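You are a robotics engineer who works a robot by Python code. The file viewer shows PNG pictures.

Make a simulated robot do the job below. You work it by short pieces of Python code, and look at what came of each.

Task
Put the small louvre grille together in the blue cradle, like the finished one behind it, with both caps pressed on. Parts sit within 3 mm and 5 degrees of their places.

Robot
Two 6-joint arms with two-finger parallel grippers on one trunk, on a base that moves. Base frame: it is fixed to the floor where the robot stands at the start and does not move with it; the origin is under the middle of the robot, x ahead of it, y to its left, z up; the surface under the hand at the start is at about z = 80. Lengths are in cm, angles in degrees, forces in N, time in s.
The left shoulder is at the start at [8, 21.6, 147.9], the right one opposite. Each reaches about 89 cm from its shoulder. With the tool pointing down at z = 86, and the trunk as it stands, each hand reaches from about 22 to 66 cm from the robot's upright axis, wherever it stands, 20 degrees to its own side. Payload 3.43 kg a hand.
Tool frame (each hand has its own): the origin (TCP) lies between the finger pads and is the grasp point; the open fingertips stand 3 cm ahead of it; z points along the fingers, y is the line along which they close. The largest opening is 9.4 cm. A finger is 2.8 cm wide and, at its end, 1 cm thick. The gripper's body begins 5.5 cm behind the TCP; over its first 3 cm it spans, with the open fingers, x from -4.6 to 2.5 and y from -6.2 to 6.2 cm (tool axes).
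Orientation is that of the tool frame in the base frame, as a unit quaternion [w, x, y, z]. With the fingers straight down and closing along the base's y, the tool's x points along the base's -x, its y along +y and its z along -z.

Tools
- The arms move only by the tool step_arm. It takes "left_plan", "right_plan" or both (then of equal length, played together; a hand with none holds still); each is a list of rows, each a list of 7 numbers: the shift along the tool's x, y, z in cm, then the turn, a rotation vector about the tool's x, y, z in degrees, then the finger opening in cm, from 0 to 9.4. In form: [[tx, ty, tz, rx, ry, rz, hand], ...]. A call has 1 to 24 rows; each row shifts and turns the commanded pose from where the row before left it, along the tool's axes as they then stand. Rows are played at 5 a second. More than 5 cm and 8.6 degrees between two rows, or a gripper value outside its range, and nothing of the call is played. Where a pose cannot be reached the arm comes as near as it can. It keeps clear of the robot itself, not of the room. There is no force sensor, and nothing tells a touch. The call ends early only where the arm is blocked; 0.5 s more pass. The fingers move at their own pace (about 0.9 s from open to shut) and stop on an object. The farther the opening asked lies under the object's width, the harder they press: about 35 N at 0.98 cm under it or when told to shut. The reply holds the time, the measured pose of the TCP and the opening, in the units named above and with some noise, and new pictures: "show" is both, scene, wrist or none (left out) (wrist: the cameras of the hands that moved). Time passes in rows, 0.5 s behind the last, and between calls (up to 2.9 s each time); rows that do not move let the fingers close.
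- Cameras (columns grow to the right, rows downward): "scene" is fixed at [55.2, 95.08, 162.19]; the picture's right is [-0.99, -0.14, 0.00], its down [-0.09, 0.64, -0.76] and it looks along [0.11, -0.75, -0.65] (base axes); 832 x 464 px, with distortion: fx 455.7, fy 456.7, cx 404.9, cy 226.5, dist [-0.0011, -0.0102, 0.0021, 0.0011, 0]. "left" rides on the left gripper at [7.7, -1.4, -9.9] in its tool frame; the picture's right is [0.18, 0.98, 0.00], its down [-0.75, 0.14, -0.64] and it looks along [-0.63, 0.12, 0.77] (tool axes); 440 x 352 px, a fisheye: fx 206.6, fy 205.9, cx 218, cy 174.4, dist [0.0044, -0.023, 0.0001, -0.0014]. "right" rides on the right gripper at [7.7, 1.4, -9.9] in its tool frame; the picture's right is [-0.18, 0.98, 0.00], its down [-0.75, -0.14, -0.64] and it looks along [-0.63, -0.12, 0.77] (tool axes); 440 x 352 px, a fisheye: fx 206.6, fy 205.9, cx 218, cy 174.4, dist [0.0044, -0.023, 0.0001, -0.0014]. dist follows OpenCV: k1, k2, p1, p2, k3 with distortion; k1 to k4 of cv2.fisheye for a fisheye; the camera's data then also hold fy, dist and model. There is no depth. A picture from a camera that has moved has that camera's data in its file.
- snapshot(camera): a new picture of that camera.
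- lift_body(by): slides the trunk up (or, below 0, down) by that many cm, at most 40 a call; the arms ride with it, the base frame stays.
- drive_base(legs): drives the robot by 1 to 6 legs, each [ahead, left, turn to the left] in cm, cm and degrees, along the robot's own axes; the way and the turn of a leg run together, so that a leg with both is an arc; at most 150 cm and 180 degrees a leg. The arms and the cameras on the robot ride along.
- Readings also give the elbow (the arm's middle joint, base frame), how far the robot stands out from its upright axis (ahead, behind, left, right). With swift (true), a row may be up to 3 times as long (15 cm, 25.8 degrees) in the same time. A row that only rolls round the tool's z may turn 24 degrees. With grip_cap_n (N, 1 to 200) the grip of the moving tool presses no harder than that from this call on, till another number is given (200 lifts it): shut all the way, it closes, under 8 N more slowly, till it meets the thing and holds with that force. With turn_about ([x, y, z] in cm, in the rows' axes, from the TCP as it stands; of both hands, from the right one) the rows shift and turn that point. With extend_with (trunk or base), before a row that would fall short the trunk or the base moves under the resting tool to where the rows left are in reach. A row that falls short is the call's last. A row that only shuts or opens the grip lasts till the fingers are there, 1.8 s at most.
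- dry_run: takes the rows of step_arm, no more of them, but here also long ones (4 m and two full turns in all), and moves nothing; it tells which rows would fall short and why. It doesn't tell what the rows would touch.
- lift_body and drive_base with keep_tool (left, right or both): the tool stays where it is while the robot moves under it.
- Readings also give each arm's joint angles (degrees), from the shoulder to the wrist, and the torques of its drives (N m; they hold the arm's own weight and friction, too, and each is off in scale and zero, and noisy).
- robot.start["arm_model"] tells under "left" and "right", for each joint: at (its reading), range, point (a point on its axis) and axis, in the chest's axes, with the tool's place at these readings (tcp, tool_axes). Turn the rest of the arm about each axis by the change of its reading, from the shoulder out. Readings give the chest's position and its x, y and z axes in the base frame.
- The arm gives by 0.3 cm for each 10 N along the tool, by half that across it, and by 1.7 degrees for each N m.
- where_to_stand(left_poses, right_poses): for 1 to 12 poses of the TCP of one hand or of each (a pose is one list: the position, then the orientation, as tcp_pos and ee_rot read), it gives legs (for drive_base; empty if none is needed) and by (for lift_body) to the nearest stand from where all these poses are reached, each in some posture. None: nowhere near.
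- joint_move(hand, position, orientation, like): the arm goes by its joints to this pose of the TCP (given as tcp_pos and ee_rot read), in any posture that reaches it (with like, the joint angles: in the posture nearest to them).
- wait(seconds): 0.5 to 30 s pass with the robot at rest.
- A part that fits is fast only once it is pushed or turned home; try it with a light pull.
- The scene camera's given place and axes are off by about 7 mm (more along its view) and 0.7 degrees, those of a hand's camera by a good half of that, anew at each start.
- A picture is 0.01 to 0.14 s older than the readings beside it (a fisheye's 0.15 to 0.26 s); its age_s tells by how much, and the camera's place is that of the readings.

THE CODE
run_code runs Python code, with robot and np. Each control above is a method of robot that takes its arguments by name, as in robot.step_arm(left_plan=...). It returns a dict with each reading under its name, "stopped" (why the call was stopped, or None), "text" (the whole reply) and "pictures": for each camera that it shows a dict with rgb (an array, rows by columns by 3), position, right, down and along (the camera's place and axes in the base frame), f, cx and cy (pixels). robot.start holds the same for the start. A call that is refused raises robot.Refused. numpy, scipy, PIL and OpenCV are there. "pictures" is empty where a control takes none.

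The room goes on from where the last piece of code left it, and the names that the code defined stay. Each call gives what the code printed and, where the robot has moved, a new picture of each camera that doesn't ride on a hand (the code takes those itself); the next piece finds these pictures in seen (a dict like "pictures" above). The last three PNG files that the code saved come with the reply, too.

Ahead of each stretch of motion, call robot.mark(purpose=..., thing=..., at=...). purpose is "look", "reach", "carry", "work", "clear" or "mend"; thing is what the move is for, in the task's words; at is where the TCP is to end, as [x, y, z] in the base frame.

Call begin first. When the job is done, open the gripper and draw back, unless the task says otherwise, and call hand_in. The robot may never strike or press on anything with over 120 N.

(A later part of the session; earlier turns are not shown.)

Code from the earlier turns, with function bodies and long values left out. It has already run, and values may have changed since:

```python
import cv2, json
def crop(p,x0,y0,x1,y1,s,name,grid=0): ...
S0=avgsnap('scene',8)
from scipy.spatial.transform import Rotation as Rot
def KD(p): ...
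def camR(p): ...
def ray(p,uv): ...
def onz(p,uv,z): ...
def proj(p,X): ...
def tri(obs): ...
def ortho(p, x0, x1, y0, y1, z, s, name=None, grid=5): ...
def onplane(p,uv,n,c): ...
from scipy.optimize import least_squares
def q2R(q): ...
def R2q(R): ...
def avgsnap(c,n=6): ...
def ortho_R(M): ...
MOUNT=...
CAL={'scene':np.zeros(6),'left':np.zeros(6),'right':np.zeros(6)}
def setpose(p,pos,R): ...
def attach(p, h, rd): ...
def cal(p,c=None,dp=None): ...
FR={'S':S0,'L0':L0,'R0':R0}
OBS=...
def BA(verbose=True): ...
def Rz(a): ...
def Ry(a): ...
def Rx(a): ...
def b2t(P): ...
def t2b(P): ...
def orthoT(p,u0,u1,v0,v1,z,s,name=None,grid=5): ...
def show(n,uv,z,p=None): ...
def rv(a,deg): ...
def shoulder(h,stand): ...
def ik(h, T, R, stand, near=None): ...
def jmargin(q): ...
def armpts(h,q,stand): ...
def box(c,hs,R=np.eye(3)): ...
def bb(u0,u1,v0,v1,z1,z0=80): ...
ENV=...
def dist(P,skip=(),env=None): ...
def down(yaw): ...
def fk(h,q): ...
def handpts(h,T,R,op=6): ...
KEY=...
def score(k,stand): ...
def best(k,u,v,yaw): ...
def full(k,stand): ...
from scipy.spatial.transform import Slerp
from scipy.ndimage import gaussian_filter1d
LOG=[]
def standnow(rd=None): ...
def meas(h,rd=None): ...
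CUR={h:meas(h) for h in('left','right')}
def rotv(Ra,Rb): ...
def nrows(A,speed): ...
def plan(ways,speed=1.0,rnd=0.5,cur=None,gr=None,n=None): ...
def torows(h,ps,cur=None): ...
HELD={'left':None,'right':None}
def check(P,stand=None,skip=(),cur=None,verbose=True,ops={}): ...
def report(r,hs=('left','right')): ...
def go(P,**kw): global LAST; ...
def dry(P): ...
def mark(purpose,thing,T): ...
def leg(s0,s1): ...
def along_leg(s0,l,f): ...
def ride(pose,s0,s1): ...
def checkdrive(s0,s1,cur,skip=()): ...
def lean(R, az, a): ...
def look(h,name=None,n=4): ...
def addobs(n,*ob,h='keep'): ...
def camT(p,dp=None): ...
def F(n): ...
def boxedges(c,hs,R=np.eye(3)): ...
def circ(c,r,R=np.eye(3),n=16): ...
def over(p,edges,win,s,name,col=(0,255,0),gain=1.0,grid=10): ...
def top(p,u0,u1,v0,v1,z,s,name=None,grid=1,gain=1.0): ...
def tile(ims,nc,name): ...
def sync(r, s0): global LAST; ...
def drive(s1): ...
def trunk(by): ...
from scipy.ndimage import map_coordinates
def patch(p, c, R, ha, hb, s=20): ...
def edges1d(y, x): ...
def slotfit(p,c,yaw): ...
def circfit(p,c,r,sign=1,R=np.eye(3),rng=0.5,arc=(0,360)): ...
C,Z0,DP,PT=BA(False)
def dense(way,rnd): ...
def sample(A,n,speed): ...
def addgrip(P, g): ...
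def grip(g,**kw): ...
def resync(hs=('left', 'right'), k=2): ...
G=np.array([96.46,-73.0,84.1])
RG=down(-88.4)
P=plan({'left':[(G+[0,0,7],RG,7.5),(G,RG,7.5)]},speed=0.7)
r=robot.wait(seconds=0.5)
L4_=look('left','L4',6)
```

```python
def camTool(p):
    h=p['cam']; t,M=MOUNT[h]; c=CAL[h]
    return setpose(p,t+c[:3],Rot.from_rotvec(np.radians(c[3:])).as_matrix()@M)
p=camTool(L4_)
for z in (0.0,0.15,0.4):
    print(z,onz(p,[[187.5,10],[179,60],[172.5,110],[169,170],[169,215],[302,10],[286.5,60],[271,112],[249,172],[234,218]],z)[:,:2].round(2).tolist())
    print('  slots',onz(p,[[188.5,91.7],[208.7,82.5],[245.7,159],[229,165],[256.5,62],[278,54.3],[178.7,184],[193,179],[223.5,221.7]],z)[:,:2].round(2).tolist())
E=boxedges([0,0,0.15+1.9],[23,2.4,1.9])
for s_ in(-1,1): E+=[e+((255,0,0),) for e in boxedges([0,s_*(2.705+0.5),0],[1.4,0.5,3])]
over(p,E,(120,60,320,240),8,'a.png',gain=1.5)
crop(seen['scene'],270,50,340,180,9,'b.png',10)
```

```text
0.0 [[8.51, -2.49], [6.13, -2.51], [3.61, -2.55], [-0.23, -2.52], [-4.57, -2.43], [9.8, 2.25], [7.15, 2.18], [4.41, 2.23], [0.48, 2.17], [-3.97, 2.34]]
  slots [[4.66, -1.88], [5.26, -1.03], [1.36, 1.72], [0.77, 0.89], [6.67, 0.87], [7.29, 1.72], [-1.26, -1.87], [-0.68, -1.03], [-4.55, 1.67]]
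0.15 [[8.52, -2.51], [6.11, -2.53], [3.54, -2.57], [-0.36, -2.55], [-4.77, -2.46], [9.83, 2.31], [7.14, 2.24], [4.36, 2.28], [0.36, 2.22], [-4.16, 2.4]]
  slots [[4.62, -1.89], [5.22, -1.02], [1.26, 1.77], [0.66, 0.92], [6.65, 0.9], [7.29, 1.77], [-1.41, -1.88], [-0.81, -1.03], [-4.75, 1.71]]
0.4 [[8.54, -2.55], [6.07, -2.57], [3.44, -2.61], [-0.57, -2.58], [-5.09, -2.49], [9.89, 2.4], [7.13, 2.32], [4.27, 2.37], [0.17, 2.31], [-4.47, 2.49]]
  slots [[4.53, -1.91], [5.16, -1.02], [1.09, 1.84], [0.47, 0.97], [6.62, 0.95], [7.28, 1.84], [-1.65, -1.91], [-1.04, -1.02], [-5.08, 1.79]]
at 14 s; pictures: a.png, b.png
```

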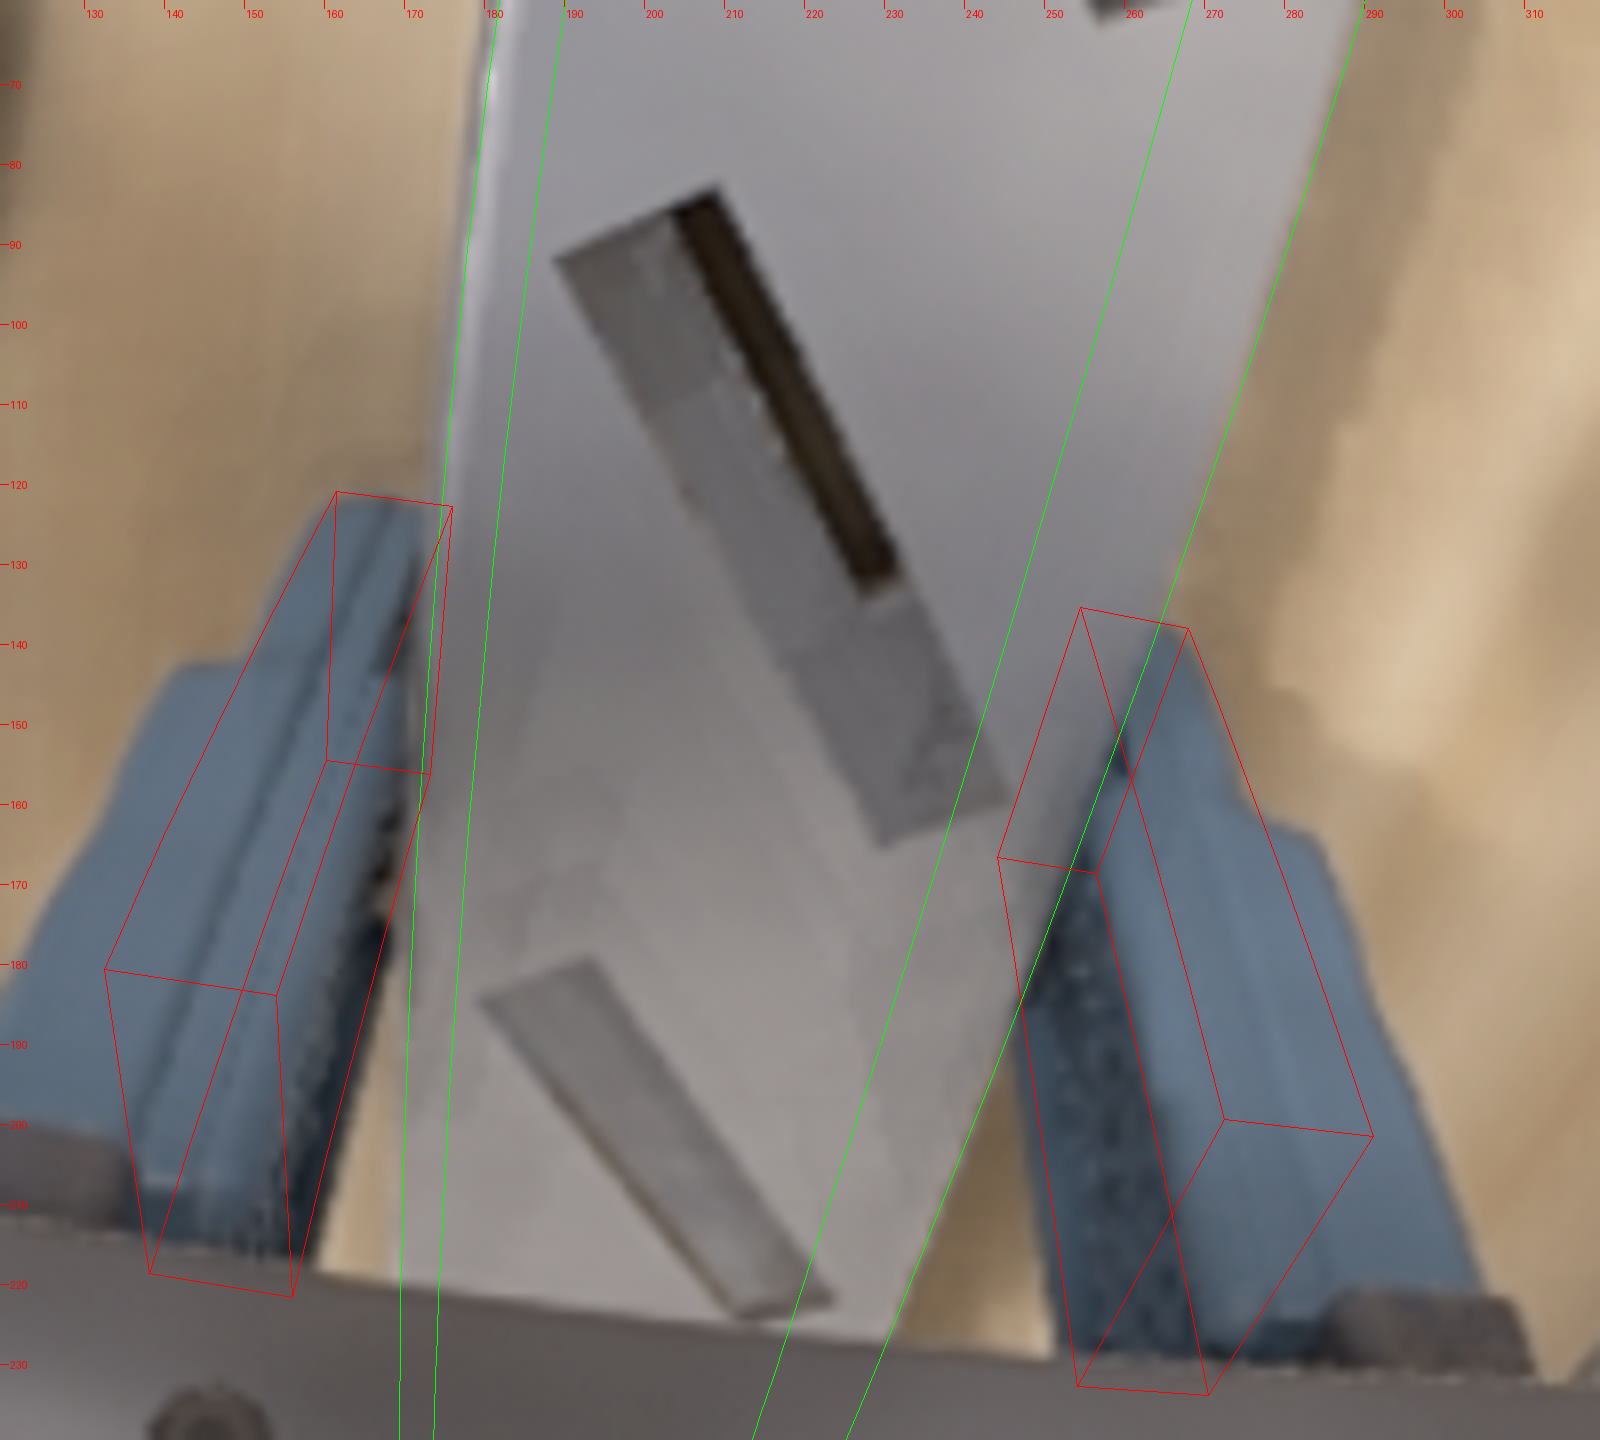

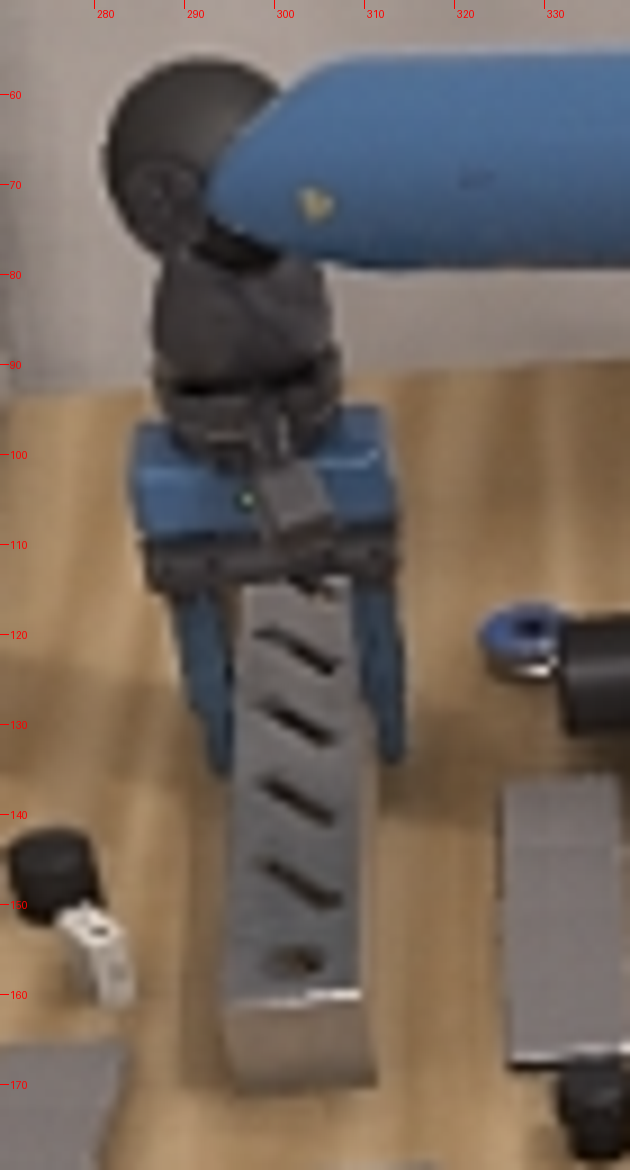

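```python
def sph_box(c,hs,r=0.5):
    ax=[np.linspace(-h+r,h-r,max(2,int(2*h/2)+1)) if h>r else np.array([0.]) for h in hs]
    return np.array([[c[0]+x,c[1]+y,c[2]+z,r] for x in ax[0] for y in ax[1] for z in ax[2]])
HELD['left']=sph_box([0,0,2.05],[23,2.5,1.9]); ENV.pop('botrail')
mark('carry','bottom rail',CUR['left'][0]+[0,0,3])
r=go(plan({'left':[(CUR['left'][0]+[0,0,3],None)]},speed=0.4))
L5_=look('left',None,6); p=camTool(L5_)
over(p,E,(120,0,320,240),5,'a.png',gain=1.5)
def inhand(p,z=0.2):
    for k in(-1,0,1):
        c,yaw,l,w=slotfit(p,[3+6*k,0,z],-35); print(k,c,round(yaw,1),round(l,2),round(w,2))
print(np.abs(L5_['rgb'][80:170,185:250].astype(int)-L4_['rgb'][80:170,185:250]).mean())
crop(seen['scene'],270,40,340,180,8,'b.png',10)
```

```text
t 15.7 stopped None stand [ 24.84 -65.38 -28.18 135.04]
  left [ 96.34 -73.04  87.03] err [-0.12 -0.04 -0.07] [ 0.32 -0.04 -0.19] grip 4.94 q [5.3, 42.7, 0.0, 47.6, -0.2, -90.4, -65.8] tq [0.5, 21.62, -1.17, 7.0, 0.06, 0.26, 0.07]
left cam-derived minus reading [ 0.18 -0.03 -0.23]
23.372991452991453
at 16 s; pictures: scene, a.png, b.png
```

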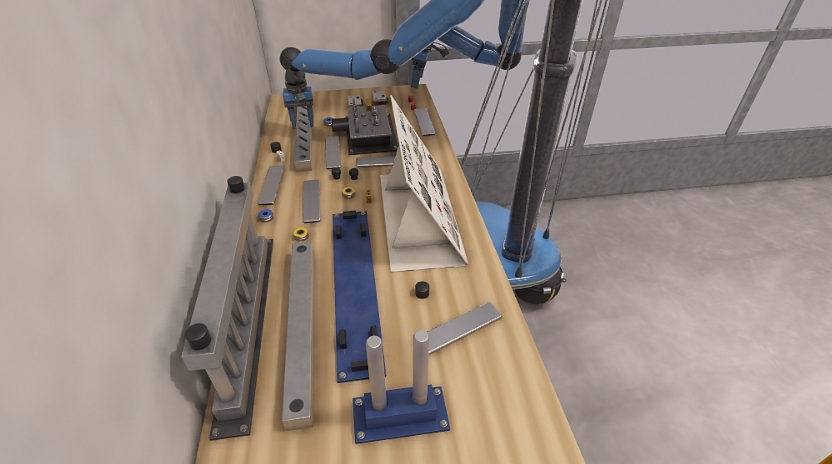

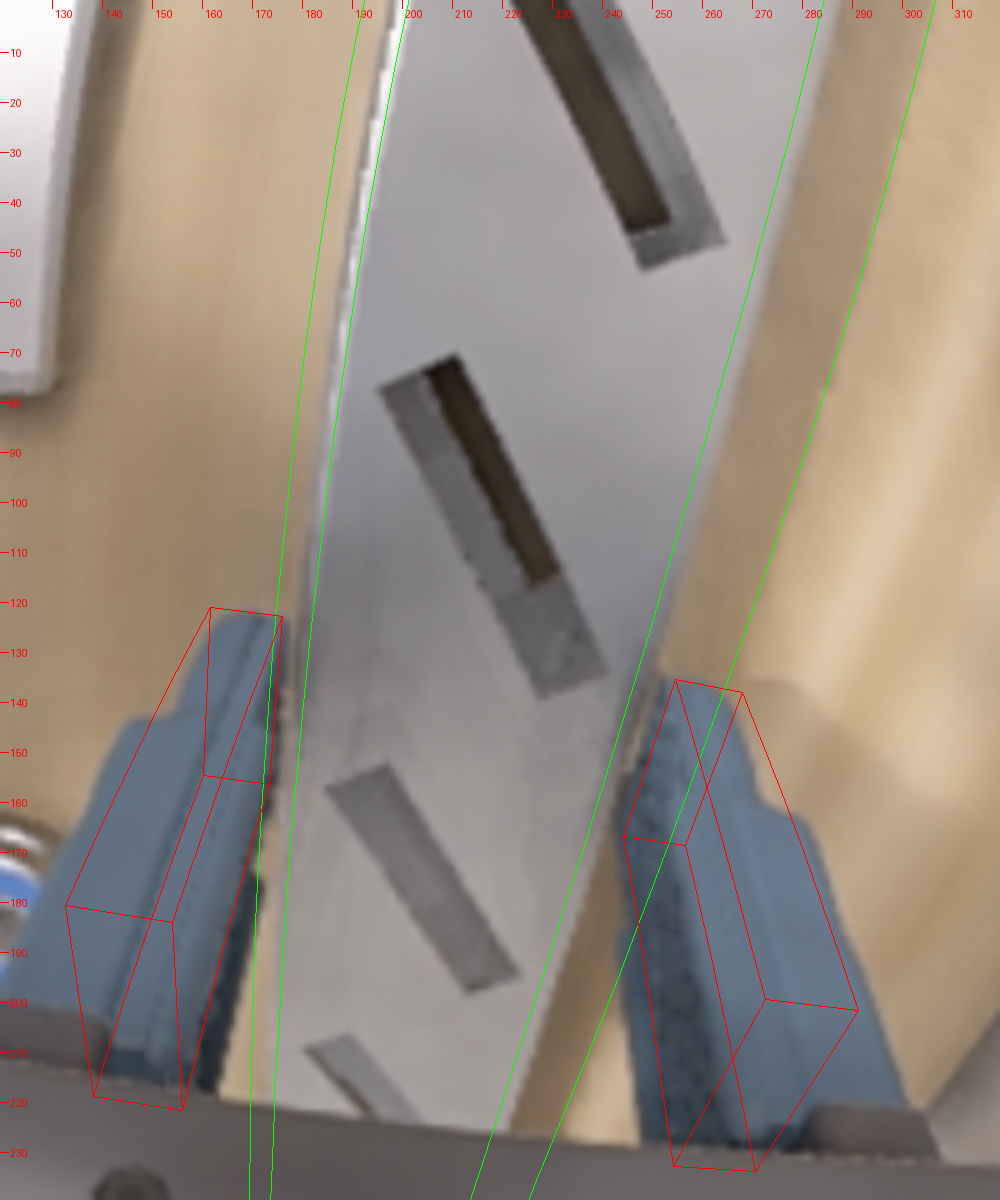

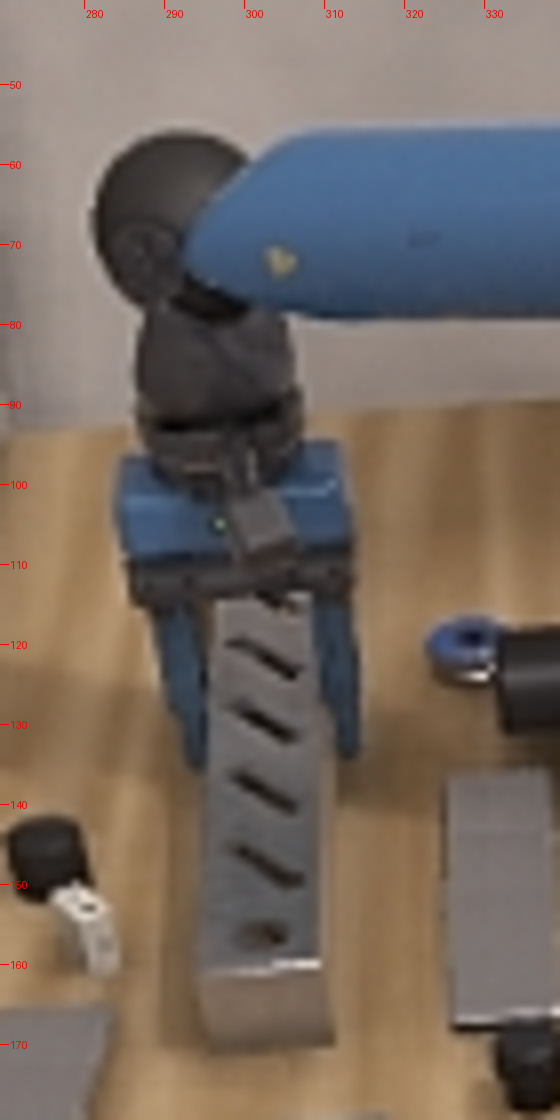

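```python
HELD['left']=None
print(LOG[-1][0]['text']); print(LOG[-3][0]['text'])
r=robot.dry_run(left_plan=[[0,0,0,0,0,0,0]]); print(r.keys())
FR['L5']=L5_
L6_=look('left',None,6); print('change',np.abs(L6_['rgb'].astype(int)-L5_['rgb']).mean())
c4=[[188.5,91.7],[208.7,82.5],[245.7,159],[229,165],[256.5,62],[278,54.3]]
c5=[[194.6,77],[211,70],[241.3,134],[227.3,139.3],[247.5,53.7],[265,48]]
for a,b in zip(c4,c5): print(tri([(F('L4'),a),(F('L5'),b)]))
for z in (83.6,83.8,84.0,84.2):
    print(z,[slotfit(F(n),[96.4,-70.0,z],-53.5) for n in('L2','L3','L4','L5')])
crop(L6_,130,100,310,230,9,'a.png',10)
S1=avgsnap('scene',6); crop(S1,275,90,330,175,14,'b.png',5)
```

```text
t: 15.7
left_tcp_pos: [112.74, -43.66, 87.03]
left_ee_rot: [-0.002, 0.592, 0.806, 0.002]
left_grip_width: 4.94
left_joint angles: [5.3, 42.7, 0.0, 47.6, -0.2, -90.4, -65.8]
left_joint torques: [0.5, 21.62, -1.17, 7.0, 0.06, 0.26, 0.07]
left_elbow: [81.31, -39.82, 111.07]
right_tcp_pos: [76.63, -79.01, 89.91]
right_ee_rot: [0.085, 0.019, 0.996, -0.001]
right_grip_width: 9.41
right_joint angles: [-12.2, -8.7, 0.0, 126.1, -0.4, -107.5, 2.1]
right_joint torques: [-0.32, 3.83, -0.04, 6.73, 0.09, 0.24, -0.07]
right_elbow: [43.31, -78.86, 98.69]
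left joints allow a turn about the tool's z of: [100.0, -230.0]
trunk travel left (down, up): [-68.1, 15.9]
robot x, y, heading: [42.14, -56.48, -12.2]
stands out: [72.2, 35.2, 35.7, 30.4]
chest position: [41.9, -56.0, 135.04]
chest axes: [[0.9775, -0.2109, -0.0003], [0.2109, 0.9775, -0.0001], [0.0003, 0.0, 1.0]]
t: 13.2
left_tcp_pos: [112.68, -43.66, 83.95]
left_ee_rot: [-0.001, 0.591, 0.806, 0.002]
left_grip_width: 5.41
left_joint angles: [5.4, 44.0, 0.0, 39.7, -0.2, -83.8, -65.7]
left_joint torques: [-0.01, 21.03, -1.11, 6.06, 0.0, 0.3, 0.12]
left_elbow: [81.84, -39.97, 111.85]
right_tcp_pos: [76.61, -79.01, 89.92]
right_ee_rot: [0.085, 0.019, 0.996, -0.001]
right_grip_width: 9.41
right_joint angles: [-12.2, -8.7, 0.0, 126.1, -0.4, -107.5, 2.1]
right_joint torques: [-0.28, 3.94, 0.07, 6.67, 0.1, 0.22, -0.07]
right_elbow: [43.31, -78.86, 98.69]
left joints allow a turn about the tool's z of: [100.0, -230.0]
trunk travel left (down, up): [-68.1, 15.9]
robot x, y, heading: [42.14, -56.48, -12.2]
stands out: [72.2, 35.2, 35.7, 30.4]
chest position: [41.87, -56.0, 135.04]
chest axes: [[0.9775, -0.2109, 0.0], [0.2109, 0.9775, 0.0], [0.0, 0.0, 1.0]]
dict_keys(['stopped', 'text', 'every row is in reach', 'pictures'])
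left cam-derived minus reading [ 0.18 -0.03 -0.23]
change 2.7670045626721764
(array([ 94.47, -68.14,  85.04]), [array([0.4, 0.1]), array([-0.3, -0.1])])
(array([ 95.24, -67.58,  85.04]), [array([1.1, 0.2]), array([-0.8, -0.1])])
(array([ 98.15, -71.75,  83.83]), [array([ 0.9, -0.2]), array([-0.7,  0.1])])
(array([ 97.29, -72.32,  83.91]), [array([ 0.7, -0.1]), array([-0.6,  0. ])])
(array([ 97.13, -66.38,  83.8 ]), [array([ 0.8, -0.7]), array([-0.6,  0.6])])
(array([ 98.34, -65.76,  82.56]), [array([ 0.3, -0.7]), array([-0.3,  0.5])])
83.6 [(array([ 96.39, -70.02,  83.6 ]), np.float64(-53.42794851274358), np.float64(4.820161499608517), np.float64(1.0019144467184857)), (array([ 96.4, -70.1,  83.6]), np.float64(-53.25536788855601), np.float64(4.87671835675085), np.float64(1.039352734787693)), (array([ 96.45, -70.18,  83.6 ]), np.float64(-62.22351715841541), np.float64(5.0311911815371335), np.float64(0.7186760561117281)), (array([ 96.47, -70.1 ,  83.6 ]), np.float64(-61.05880023669082), np.float64(5.005317151511658), np.float64(0.7875987079734161))]
83.8 [(array([ 96.39, -70.  ,  83.8 ]), np.float64(-53.43132082316947), np.float64(4.796172427627262), np.float64(0.996751119006923)), (array([ 96.39, -70.06,  83.8 ]), np.float64(-53.251239258477774), np.float64(4.838716988641522), np.float64(1.0309832205579426)), (array([ 96.43, -70.09,  83.8 ]), np.float64(-62.09226663548578), np.float64(4.926728737084), np.float64(0.70282033818959)), (array([ 96.45, -70.03,  83.8 ]), np.float64(-60.94097837620921), np.float64(4.927493630262419), np.float64(0.7752931223040165))]
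84.0 [(array([ 96.38, -69.97,  84.  ]), np.float64(-53.41854253350521), np.float64(4.771745553445611), np.float64(0.9916341320830517)), (array([ 96.38, -70.03,  84.  ]), np.float64(-53.254502710924605), np.float64(4.802740280796284), np.float64(1.0219861228260052)), (array([ 96.4 , -69.99,  84.  ]), np.float64(-61.97665216977513), np.float64(4.823340976264527), np.float64(0.6858497350908108)), (array([ 96.42, -69.94,  84.  ]), np.float64(-60.746611800635165), np.float64(4.839165859771223), np.float64(0.7753217936000996))]
84.2 [(array([ 96.38, -69.95,  84.2 ]), np.float64(-53.407405642183036), np.float64(4.7470732139544465), np.float64(0.9863771652435566)), (array([ 96.37, -70.  ,  84.2 ]), np.float64(-53.2473671310442), np.float64(4.765274150930627), np.float64(1.013075058646083)), (array([ 96.37, -69.89,  84.2 ]), np.float64(-61.783144916150825), np.float64(4.719571387078522), np.float64(0.6709191119297032)), (array([ 96.4 , -69.87,  84.2 ]), np.float64(-60.644718853375075), np.float64(4.7572908383719295), np.float64(0.76289785133442))]
at 16 s; pictures: scene, a.png, b.png
```

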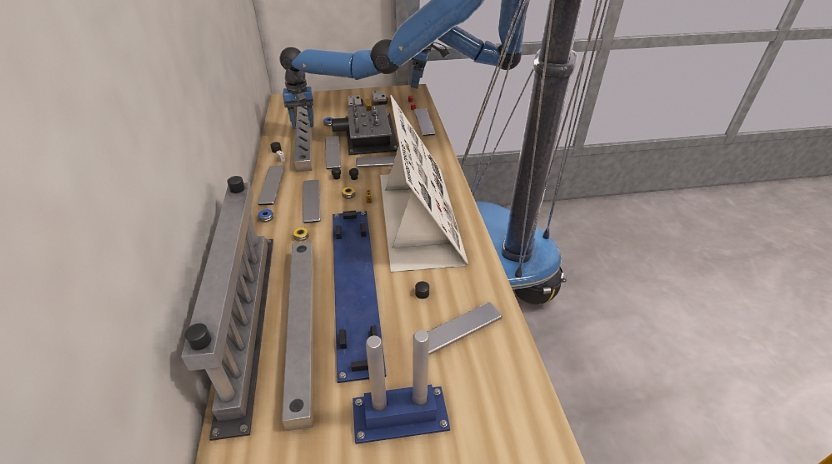

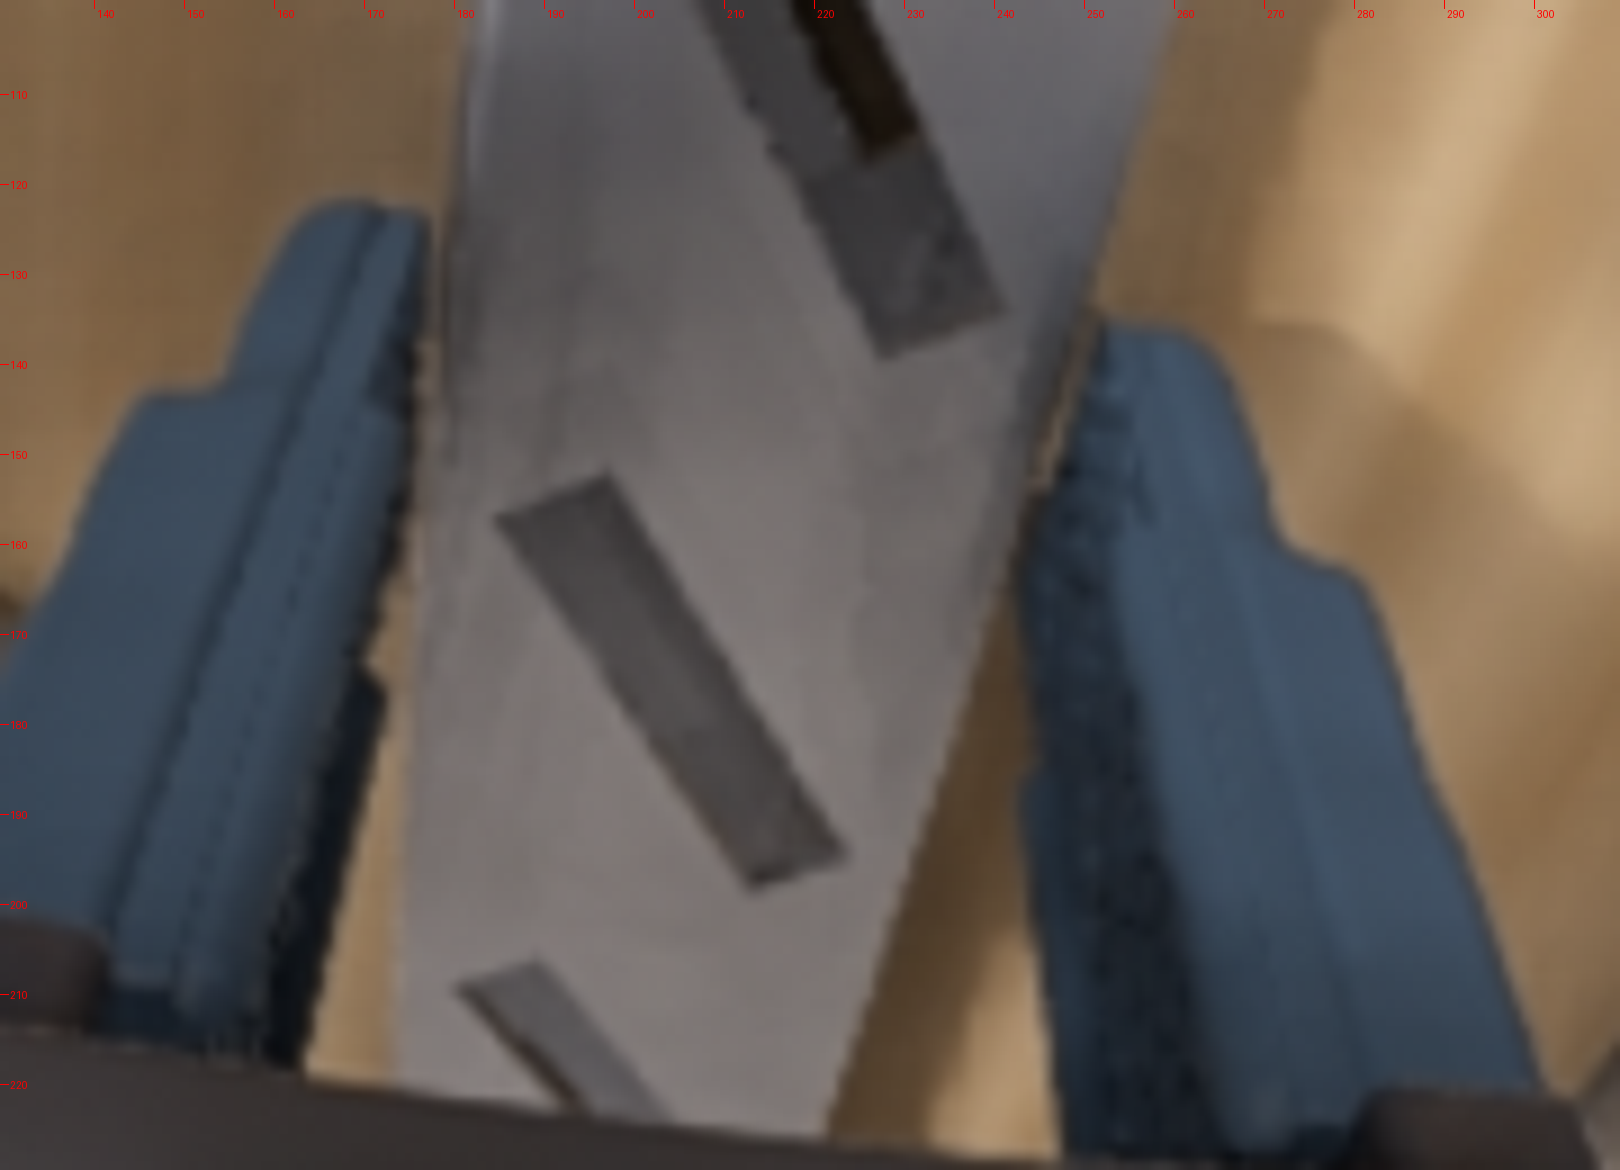

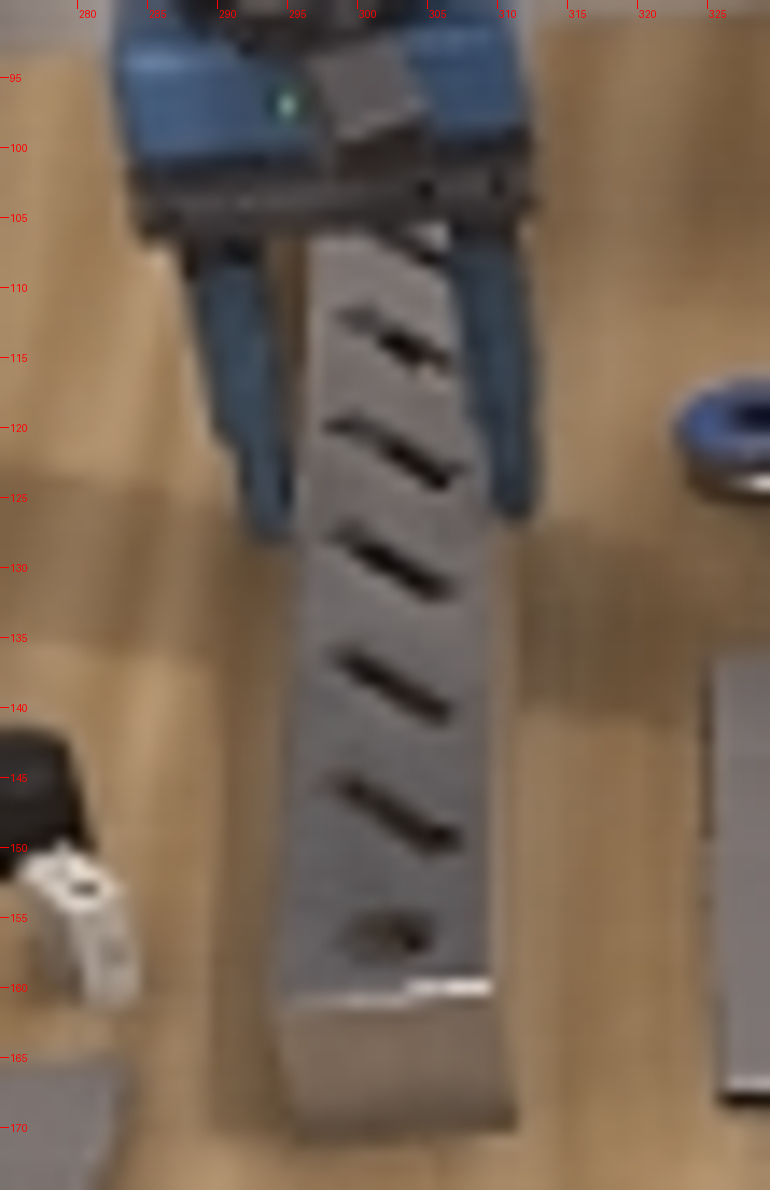

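```python
resync(('left',),3)
G=np.array([96.40,-70.0,83.45]); RG=down(-88.4)
T0=CUR['left'][0]
P=plan({'left':[(np.r_[G[:2],T0[2]-1],RG,6.8),(G,RG,6.8)]},speed=0.5)
P['left']=[(CUR['left'][0],CUR['left'][1],6.8)]+P['left']
check(P)
mark('mend','bottom rail',G); r=go(addgrip(P,{'left':0}))
L6_=look('left','L6',6); crop(L6_,100,0,340,240,5,'a.png',10)
```

```text
left joint (22.9, 'j4', 5) arm (10.1, 'sheet', 4) hand (0.6, 'table', 5) held (99,) dq 2 q [  8.  41.   0.  45.  -0. -86. -68.]
right joint (7.0, 'j6', 0) arm (16.9, 'window', 0) hand (5.0, 'red', 0) held (99,) dq 1 q [ -12.   -8.    0.  126.   -0. -108.    2.]
rows 6 between arms 29.9
t 18.9 stopped None stand [ 24.81 -65.38 -28.18 135.04]
  left [ 96.43 -70.07  83.35] err [ 0.03 -0.07 -0.1 ] [-0.21  0.27  0.22] grip 5.47 q [8.3, 41.3, 0.0, 43.9, 0.3, -85.3, -68.4] tq [0.43, 20.11, -1.0, 6.17, 0.25, 0.03, -0.01]
left cam-derived minus reading [0.16 0.05 0.16]
at 19 s; pictures: scene, a.png
```

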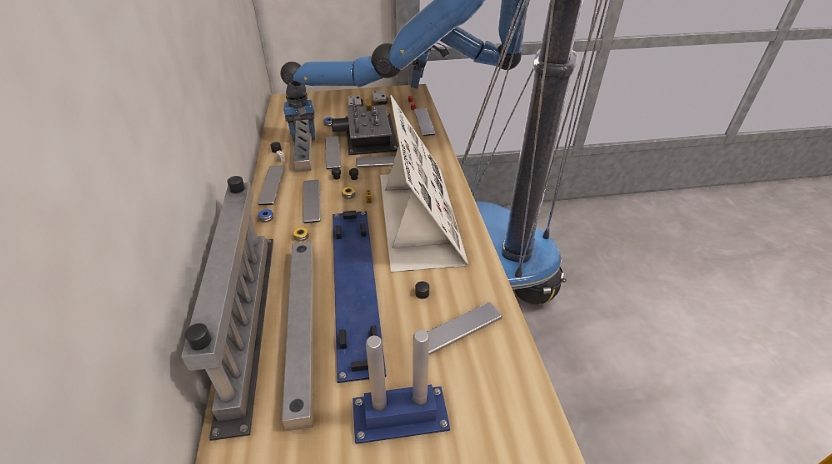

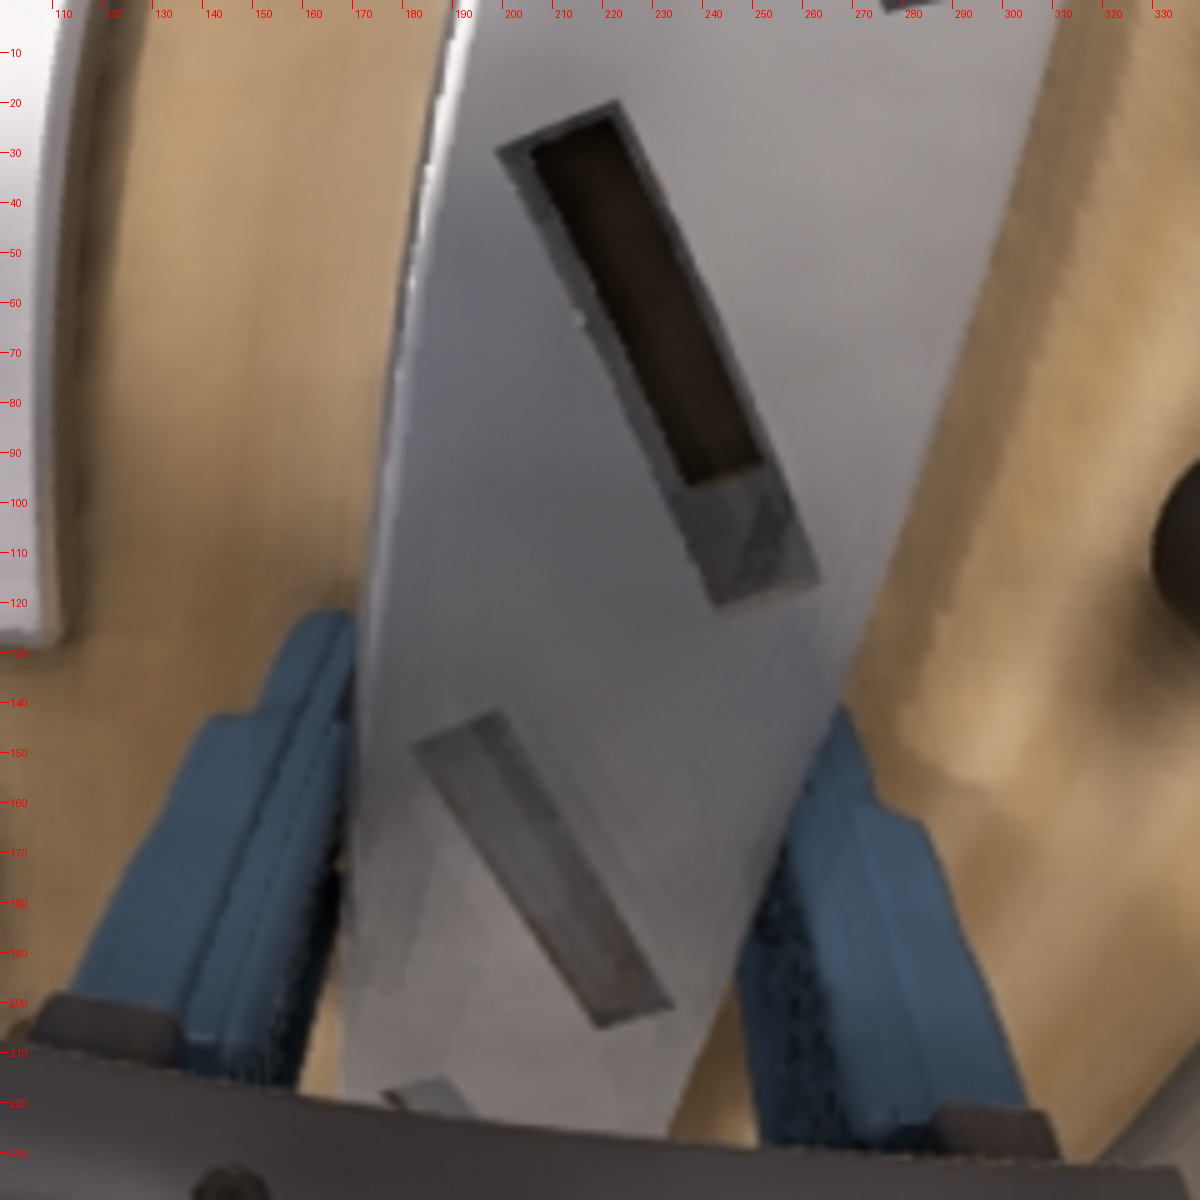

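```python
mark('carry','bottom rail',CUR['left'][0]+[0,0,1])
P=plan({'left':[(CUR['left'][0]+[0,0,1.0],None)]},n=4); print(torows('left',P['left']))
r=go(P)
L7_=look('left',None,6); crop(L7_,100,0,340,240,5,'a.png',10)
print(np.abs(L7_['rgb'][20:200,185:250].astype(int)-L6_['rgb'][20:200,185:250]).mean())
```

```text
[[0.0, 0.0, -0.12500000000000003, 0.0, 0.0, 1.2719738624986797e-14, 0.0], [0.0, 0.0, -0.3750000000000001, 0.0, 0.0, 0.0, 0.0], [0.0, 0.0, -0.3750000000000001, 0.0, 0.0, 0.0, 0.0], [0.0, 0.0, -0.12500000000000003, 0.0, 0.0, 0.0, 0.0]]
t 20.0 stopped None stand [ 24.77 -65.54 -28.18 135.19]
  left [ 96.65 -69.9   84.47] err [0.25 0.1  0.02] [0.04 0.32 0.22] grip 5.47 q [8.3, 40.8, 0.0, 46.7, 0.1, -87.8, -68.3] tq [0.41, 23.35, -1.14, 7.76, 0.13, 0.25, 0.14]
left cam-derived minus reading [-0.09 -0.13  0.01]
3.7062108262108264
at 20 s; pictures: scene, a.png
```

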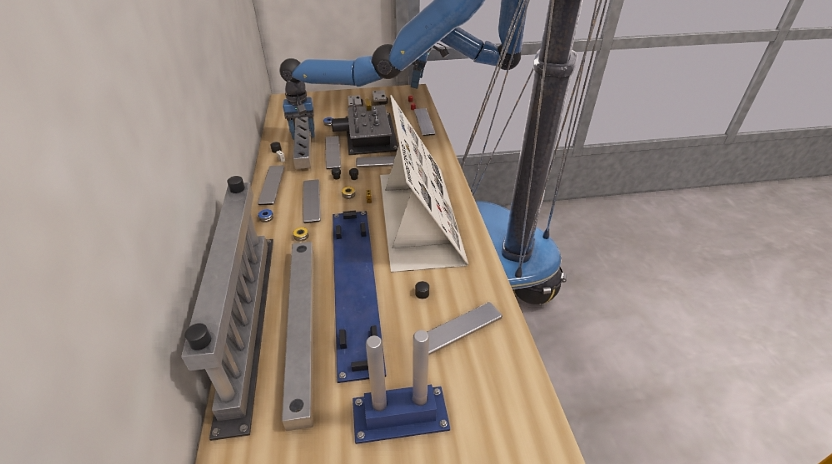

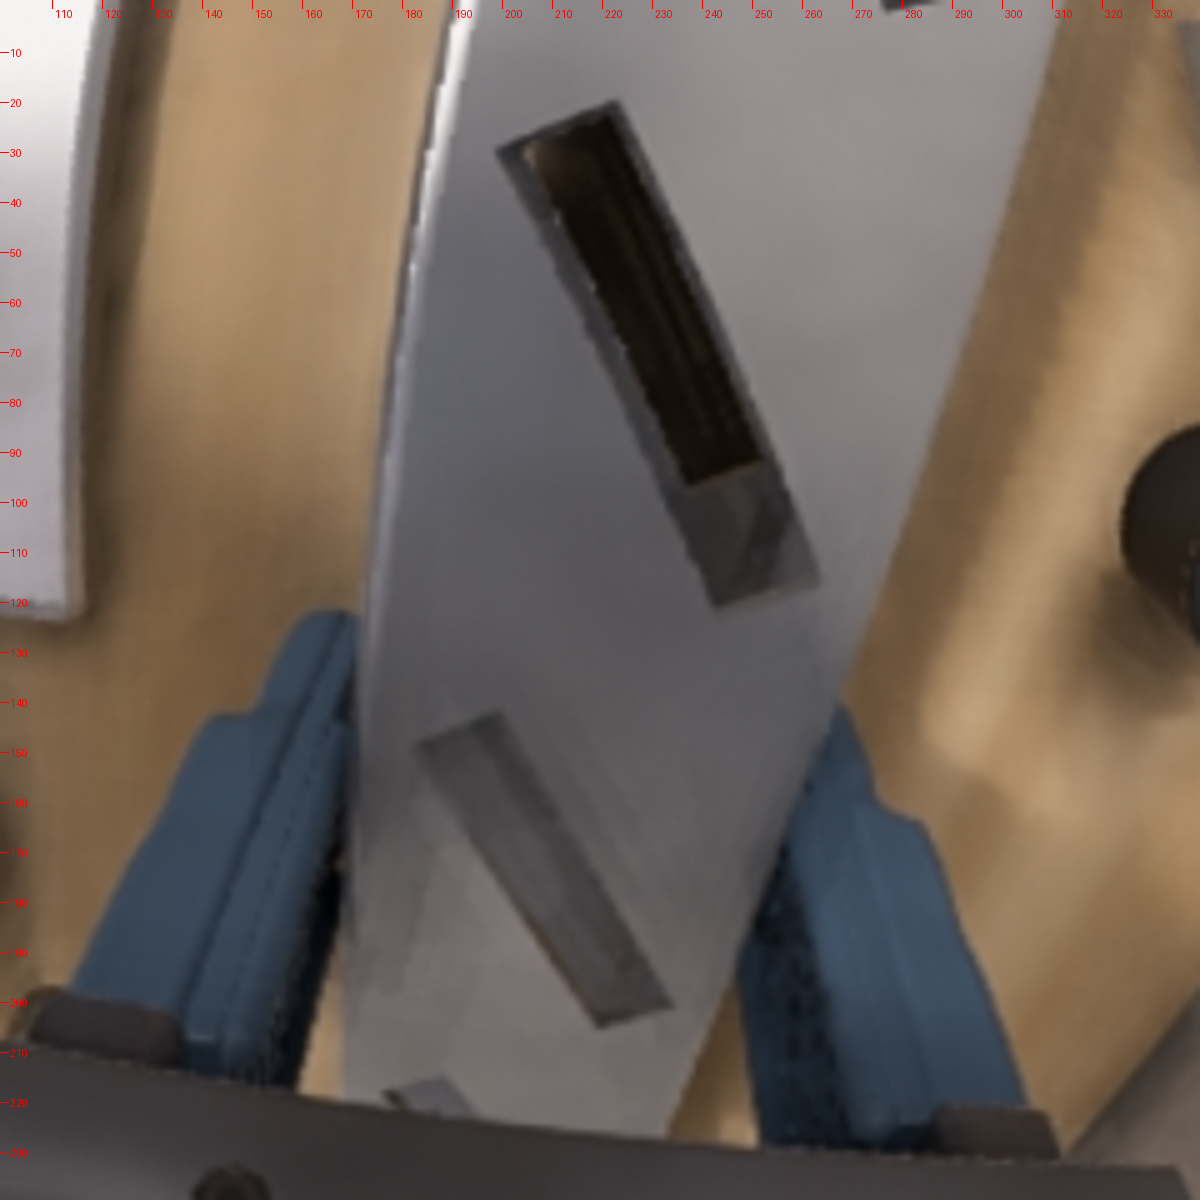

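```python
def corners(p,pts,w=4):
    g=cv2.resize(p['rgb'].astype(np.float32).mean(2),None,fx=4,fy=4,interpolation=cv2.INTER_CUBIC)
    c=((np.array(pts,np.float32)+0.5)*4-0.5).reshape(-1,1,2).astype(np.float32)
    c=cv2.cornerSubPix(g,c,(4*w,4*w),(2,2),(3,40,0.001)); return (c[:,0]+0.5)/4-0.5
cs=[[198,29],[223,19],[263.5,115.5],[242.5,121],[180.7,148.7],[199,141.3],[234.3,200.7],[219.5,205]]
c6=corners(L6_,cs,3); c7=corners(L7_,cs,3); print(c6.round(1).tolist()); print((c7-c6).round(2).tolist())
def rectpts(c,yaw,l,w): return [np.array(c)+Rz(yaw)@np.array([a*l/2,b*w/2,0]) for a,b in((1,-1),(1,1),(-1,1),(-1,-1))]
def railfit_tool(p,cs,x0):
    pc=camTool(p)
    def res(x):
        R=Rot.from_rotvec(np.radians(x[3:6])).as_matrix()
        P=np.array(rectpts([9,0,0],-35,x[6],x[7])+rectpts([3,0,0],-35,x[6],x[7]))@R.T+x[:3]
        return np.r_[(proj(pc,P)-cs).ravel()/0.4,x[3:5]/0.5]
    s=least_squares(res,x0); print(s.x,np.abs(s.fun).max()*0.4); return s.x
xr=railfit_tool(L7_,c7,np.array([-3,0,-0.5,0,0,0,4.85,1.03]))
HELD['left']=sph_box([-3,0,1.45],[23,2.8,1.95])
s0=standnow(); s1=s0[:3]+(150.3,)
cur1={h:ride(CUR[h],s0,s1) for h in CUR}
for L2s in ((26,-6,-10),(26,-4,-15),(26,-2,-20),(27,-8,-5)):
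    stn=L2s+(150.3,); print(L2s)
    KEY['placeL']=('left',[82.1,2.8,83.9],down(-89.6)); KEY['AL']=('left',[60.5,16.5,83],down(-158)); KEY['AL2']=('left',[60.5,16.5,83],down(22))
    KEY['h1']=('left',[82,20.4,107],down(-60));KEY['h6']=('left',[82.3,-20.7,107],down(-60))
    for k in('s1','s6','s1u','s6u'): KEY[k+'R']=('right',)+KEY[k][1:]
    for k in('placeL','AL','AL2','AR','p1','p2','h1','h6','s1','s1u','s6','s6u','s1R','s1uR','s6R','s6uR','B'): print('   ',k,full(k,stn))
```

```text
[[198.3000030517578, 29.5], [223.10000610351562, 19.399999618530273], [263.8999938964844, 116.0], [242.3000030517578, 121.30000305175781], [181.3000030517578, 148.39999389648438], [199.60000610351562, 141.5], [234.89999389648438, 201.1999969482422], [218.8000030517578, 205.5]]
[[0.10999999940395355, -0.029999999329447746], [-0.25999999046325684, -0.019999999552965164], [-0.009999999776482582, 0.30000001192092896], [-0.14000000059604645, 0.009999999776482582], [1.149999976158142, -0.30000001192092896], [0.15000000596046448, 0.2800000011920929], [-0.3400000035762787, -0.05999999865889549], [0.2800000011920929, 0.03999999910593033]]
[-3.01 -0.04 -0.41 -0.68 -0.23  0.08  4.81  1.06] 1.2637350379027907
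(26, -6, -10)
    placeL ((3.6, 'sheet'), 49, 27)
    AL ((15.0, 'sheet'), 93, 7)
    AL2 ((15.0, 'sheet'), 93, 39)
    AR None
    p1 ((13.6, 'post1'), 103, 5)
    p2 ((14.9, 'post1'), 95, 0)
    h1 ((18.6, 'post1'), 98, -1)
    h6 ((11.9, 'sheet'), 67, 11)
    s1 ((15.3, 'sheet'), 89, 12)
    s1u ((16.5, 'sheet'), 96, 2)
    s6 ((7.7, 'sheet'), 65, 20)
    s6u ((9.9, 'sheet'), 74, 10)
    s1R None
    s1uR None
    s6R ((8.0, 'sheet'), 64, 20)
    s6uR ((10.7, 'sheet'), 73, 11)
    B None
(26, -4, -15)
    placeL ((3.8, 'sheet'), 54, 32)
    AL ((15.0, 'sheet'), 95, 9)
    AL2 ((15.0, 'sheet'), 95, 39)
    AR None
    p1 ((13.5, 'post1'), 106, 4)
    p2 ((14.4, 'post1'), 100, -1)
    h1 ((18.1, 'post1'), 102, -2)
    h6 ((11.4, 'sheet'), 69, 10)
    s1 ((15.4, 'sheet'), 92, 11)
    s1u ((16.6, 'sheet'), 100, 1)
    s6 ((7.3, 'sheet'), 68, 19)
    s6u ((9.4, 'sheet'), 77, 9)
    s1R None
    s1uR None
    s6R ((8.7, 'sheet'), 58, 23)
    s6uR ((11.4, 'sheet'), 68, 13)
    B None
(26, -2, -20)
    placeL ((4.1, 'sheet'), 58, 36)
    AL ((15.0, 'sheet'), 97, 11)
    AL2 ((15.0, 'sheet'), 97, 40)
    AR None
    p1 ((13.5, 'post1'), 109, 3)
    p2 ((14.1, 'post1'), 103, -3)
    h1 ((17.6, 'post1'), 105, -3)
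    h6 ((10.9, 'sheet'), 71, 9)
    s1 ((15.5, 'sheet'), 96, 10)
    s1u ((16.7, 'sheet'), 103, 0)
    s6 ((7.0, 'sheet'), 71, 18)
    s6u ((8.9, 'sheet'), 79, 8)
    s1R None
    s1uR None
    s6R ((9.4, 'sheet'), 52, 26)
    s6uR ((12.1, 'sheet'), 62, 15)
    B None
(27, -8, -5)
    placeL ((3.4, 'sheet'), 47, 25)
    AL ((15.0, 'sheet'), 92, 5)
    AL2 ((15.0, 'sheet'), 92, 38)
    AR None
    p1 ((13.7, 'post1'), 100, 5)
    p2 ((15.2, 'post1'), 93, 1)
    h1 ((19.0, 'post1'), 96, 0)
    h6 ((12.0, 'sheet'), 67, 11)
    s1 ((15.0, 'sheet'), 87, 12)
    s1u ((16.3, 'sheet'), 94, 3)
    s6 ((7.7, 'sheet'), 65, 20)
    s6u ((10.0, 'sheet'), 74, 10)
    s1R None
    s1uR None
    s6R ((7.2, 'sheet'), 71, 17)
    s6uR ((9.7, 'sheet'), 80, 8)
    B None
at 20 s; pictures: none, as the robot has not moved
```

```python
S=cal(S0); Lb=cal(FR['L1'],dp=DP['L1'])
print(tri([(S,[564,321]),(Lb,[83.5,67.7])]), tri([(S,[598,403]),(Lb,[101,11])]))
def plane(p,a,b):
    n=np.cross(ray(p,a)[0],ray(p,b)[0]); n/=np.linalg.norm(n); return n,n@p['position']
def line_at(p1,p2,z):
    A=np.array([p1[0][:2],p2[0][:2]]); return np.linalg.solve(A,[p1[1]-p1[0][2]*z,p2[1]-p2[0][2]*z])
SP={'FR1':plane(S,[567,313],[770,0]),'FR2':plane(S,[567,313],[655,210]),'FL1':plane(S,[555,378],[660,208]),'FL2':plane(S,[555,378],[800,87])}
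LP={'FRa':plane(Lb,[80,68.7],[10.5,91]),'FRb':plane(Lb,[80,68.7],[9,95]),'FLa':plane(Lb,[105,25.7],[53,26]),'FLb':plane(Lb,[105,28.5],[34,48.5])}
for a in SP:
    for b in LP:
        if a[:2]==b[:2]: print(a,b,[line_at(SP[a],LP[b],z).round(1).tolist() for z in(30,76,140)])
S1=avgsnap('scene',4); crop(S1,440,0,620,320,4,'a.png',10)
```

```text
(array([ 14.47, -16.6 ,  26.87]), [array([ 0.4, -0.3]), array([ 0.3, -0.1])]) (array([ 7.75, 14.09, 26.49]), [array([-0.2,  0.1]), array([-0.2,  0. ])])
FR1 FRa [[15.2, -15.8], [9.5, -11.7], [1.7, -6.0]]
FR1 FRb [[15.2, -15.7], [8.1, -14.1], [-1.8, -12.0]]
FR2 FRa [[15.7, -15.4], [1.1, -17.5], [-19.2, -20.4]]
FR2 FRb [[15.8, -15.3], [-1.6, -21.4], [-25.8, -29.8]]
FL1 FLa [[21.9, 11.0], [18.2, 13.9], [13.1, 18.0]]
FL1 FLb [[21.7, 10.7], [12.0, 3.5], [-1.4, -6.4]]
FL2 FLa [[22.3, 11.1], [12.6, 12.1], [-0.7, 13.3]]
FL2 FLb [[22.1, 10.9], [1.1, -3.2], [-28.0, -22.8]]
at 20 s; pictures: a.png
```

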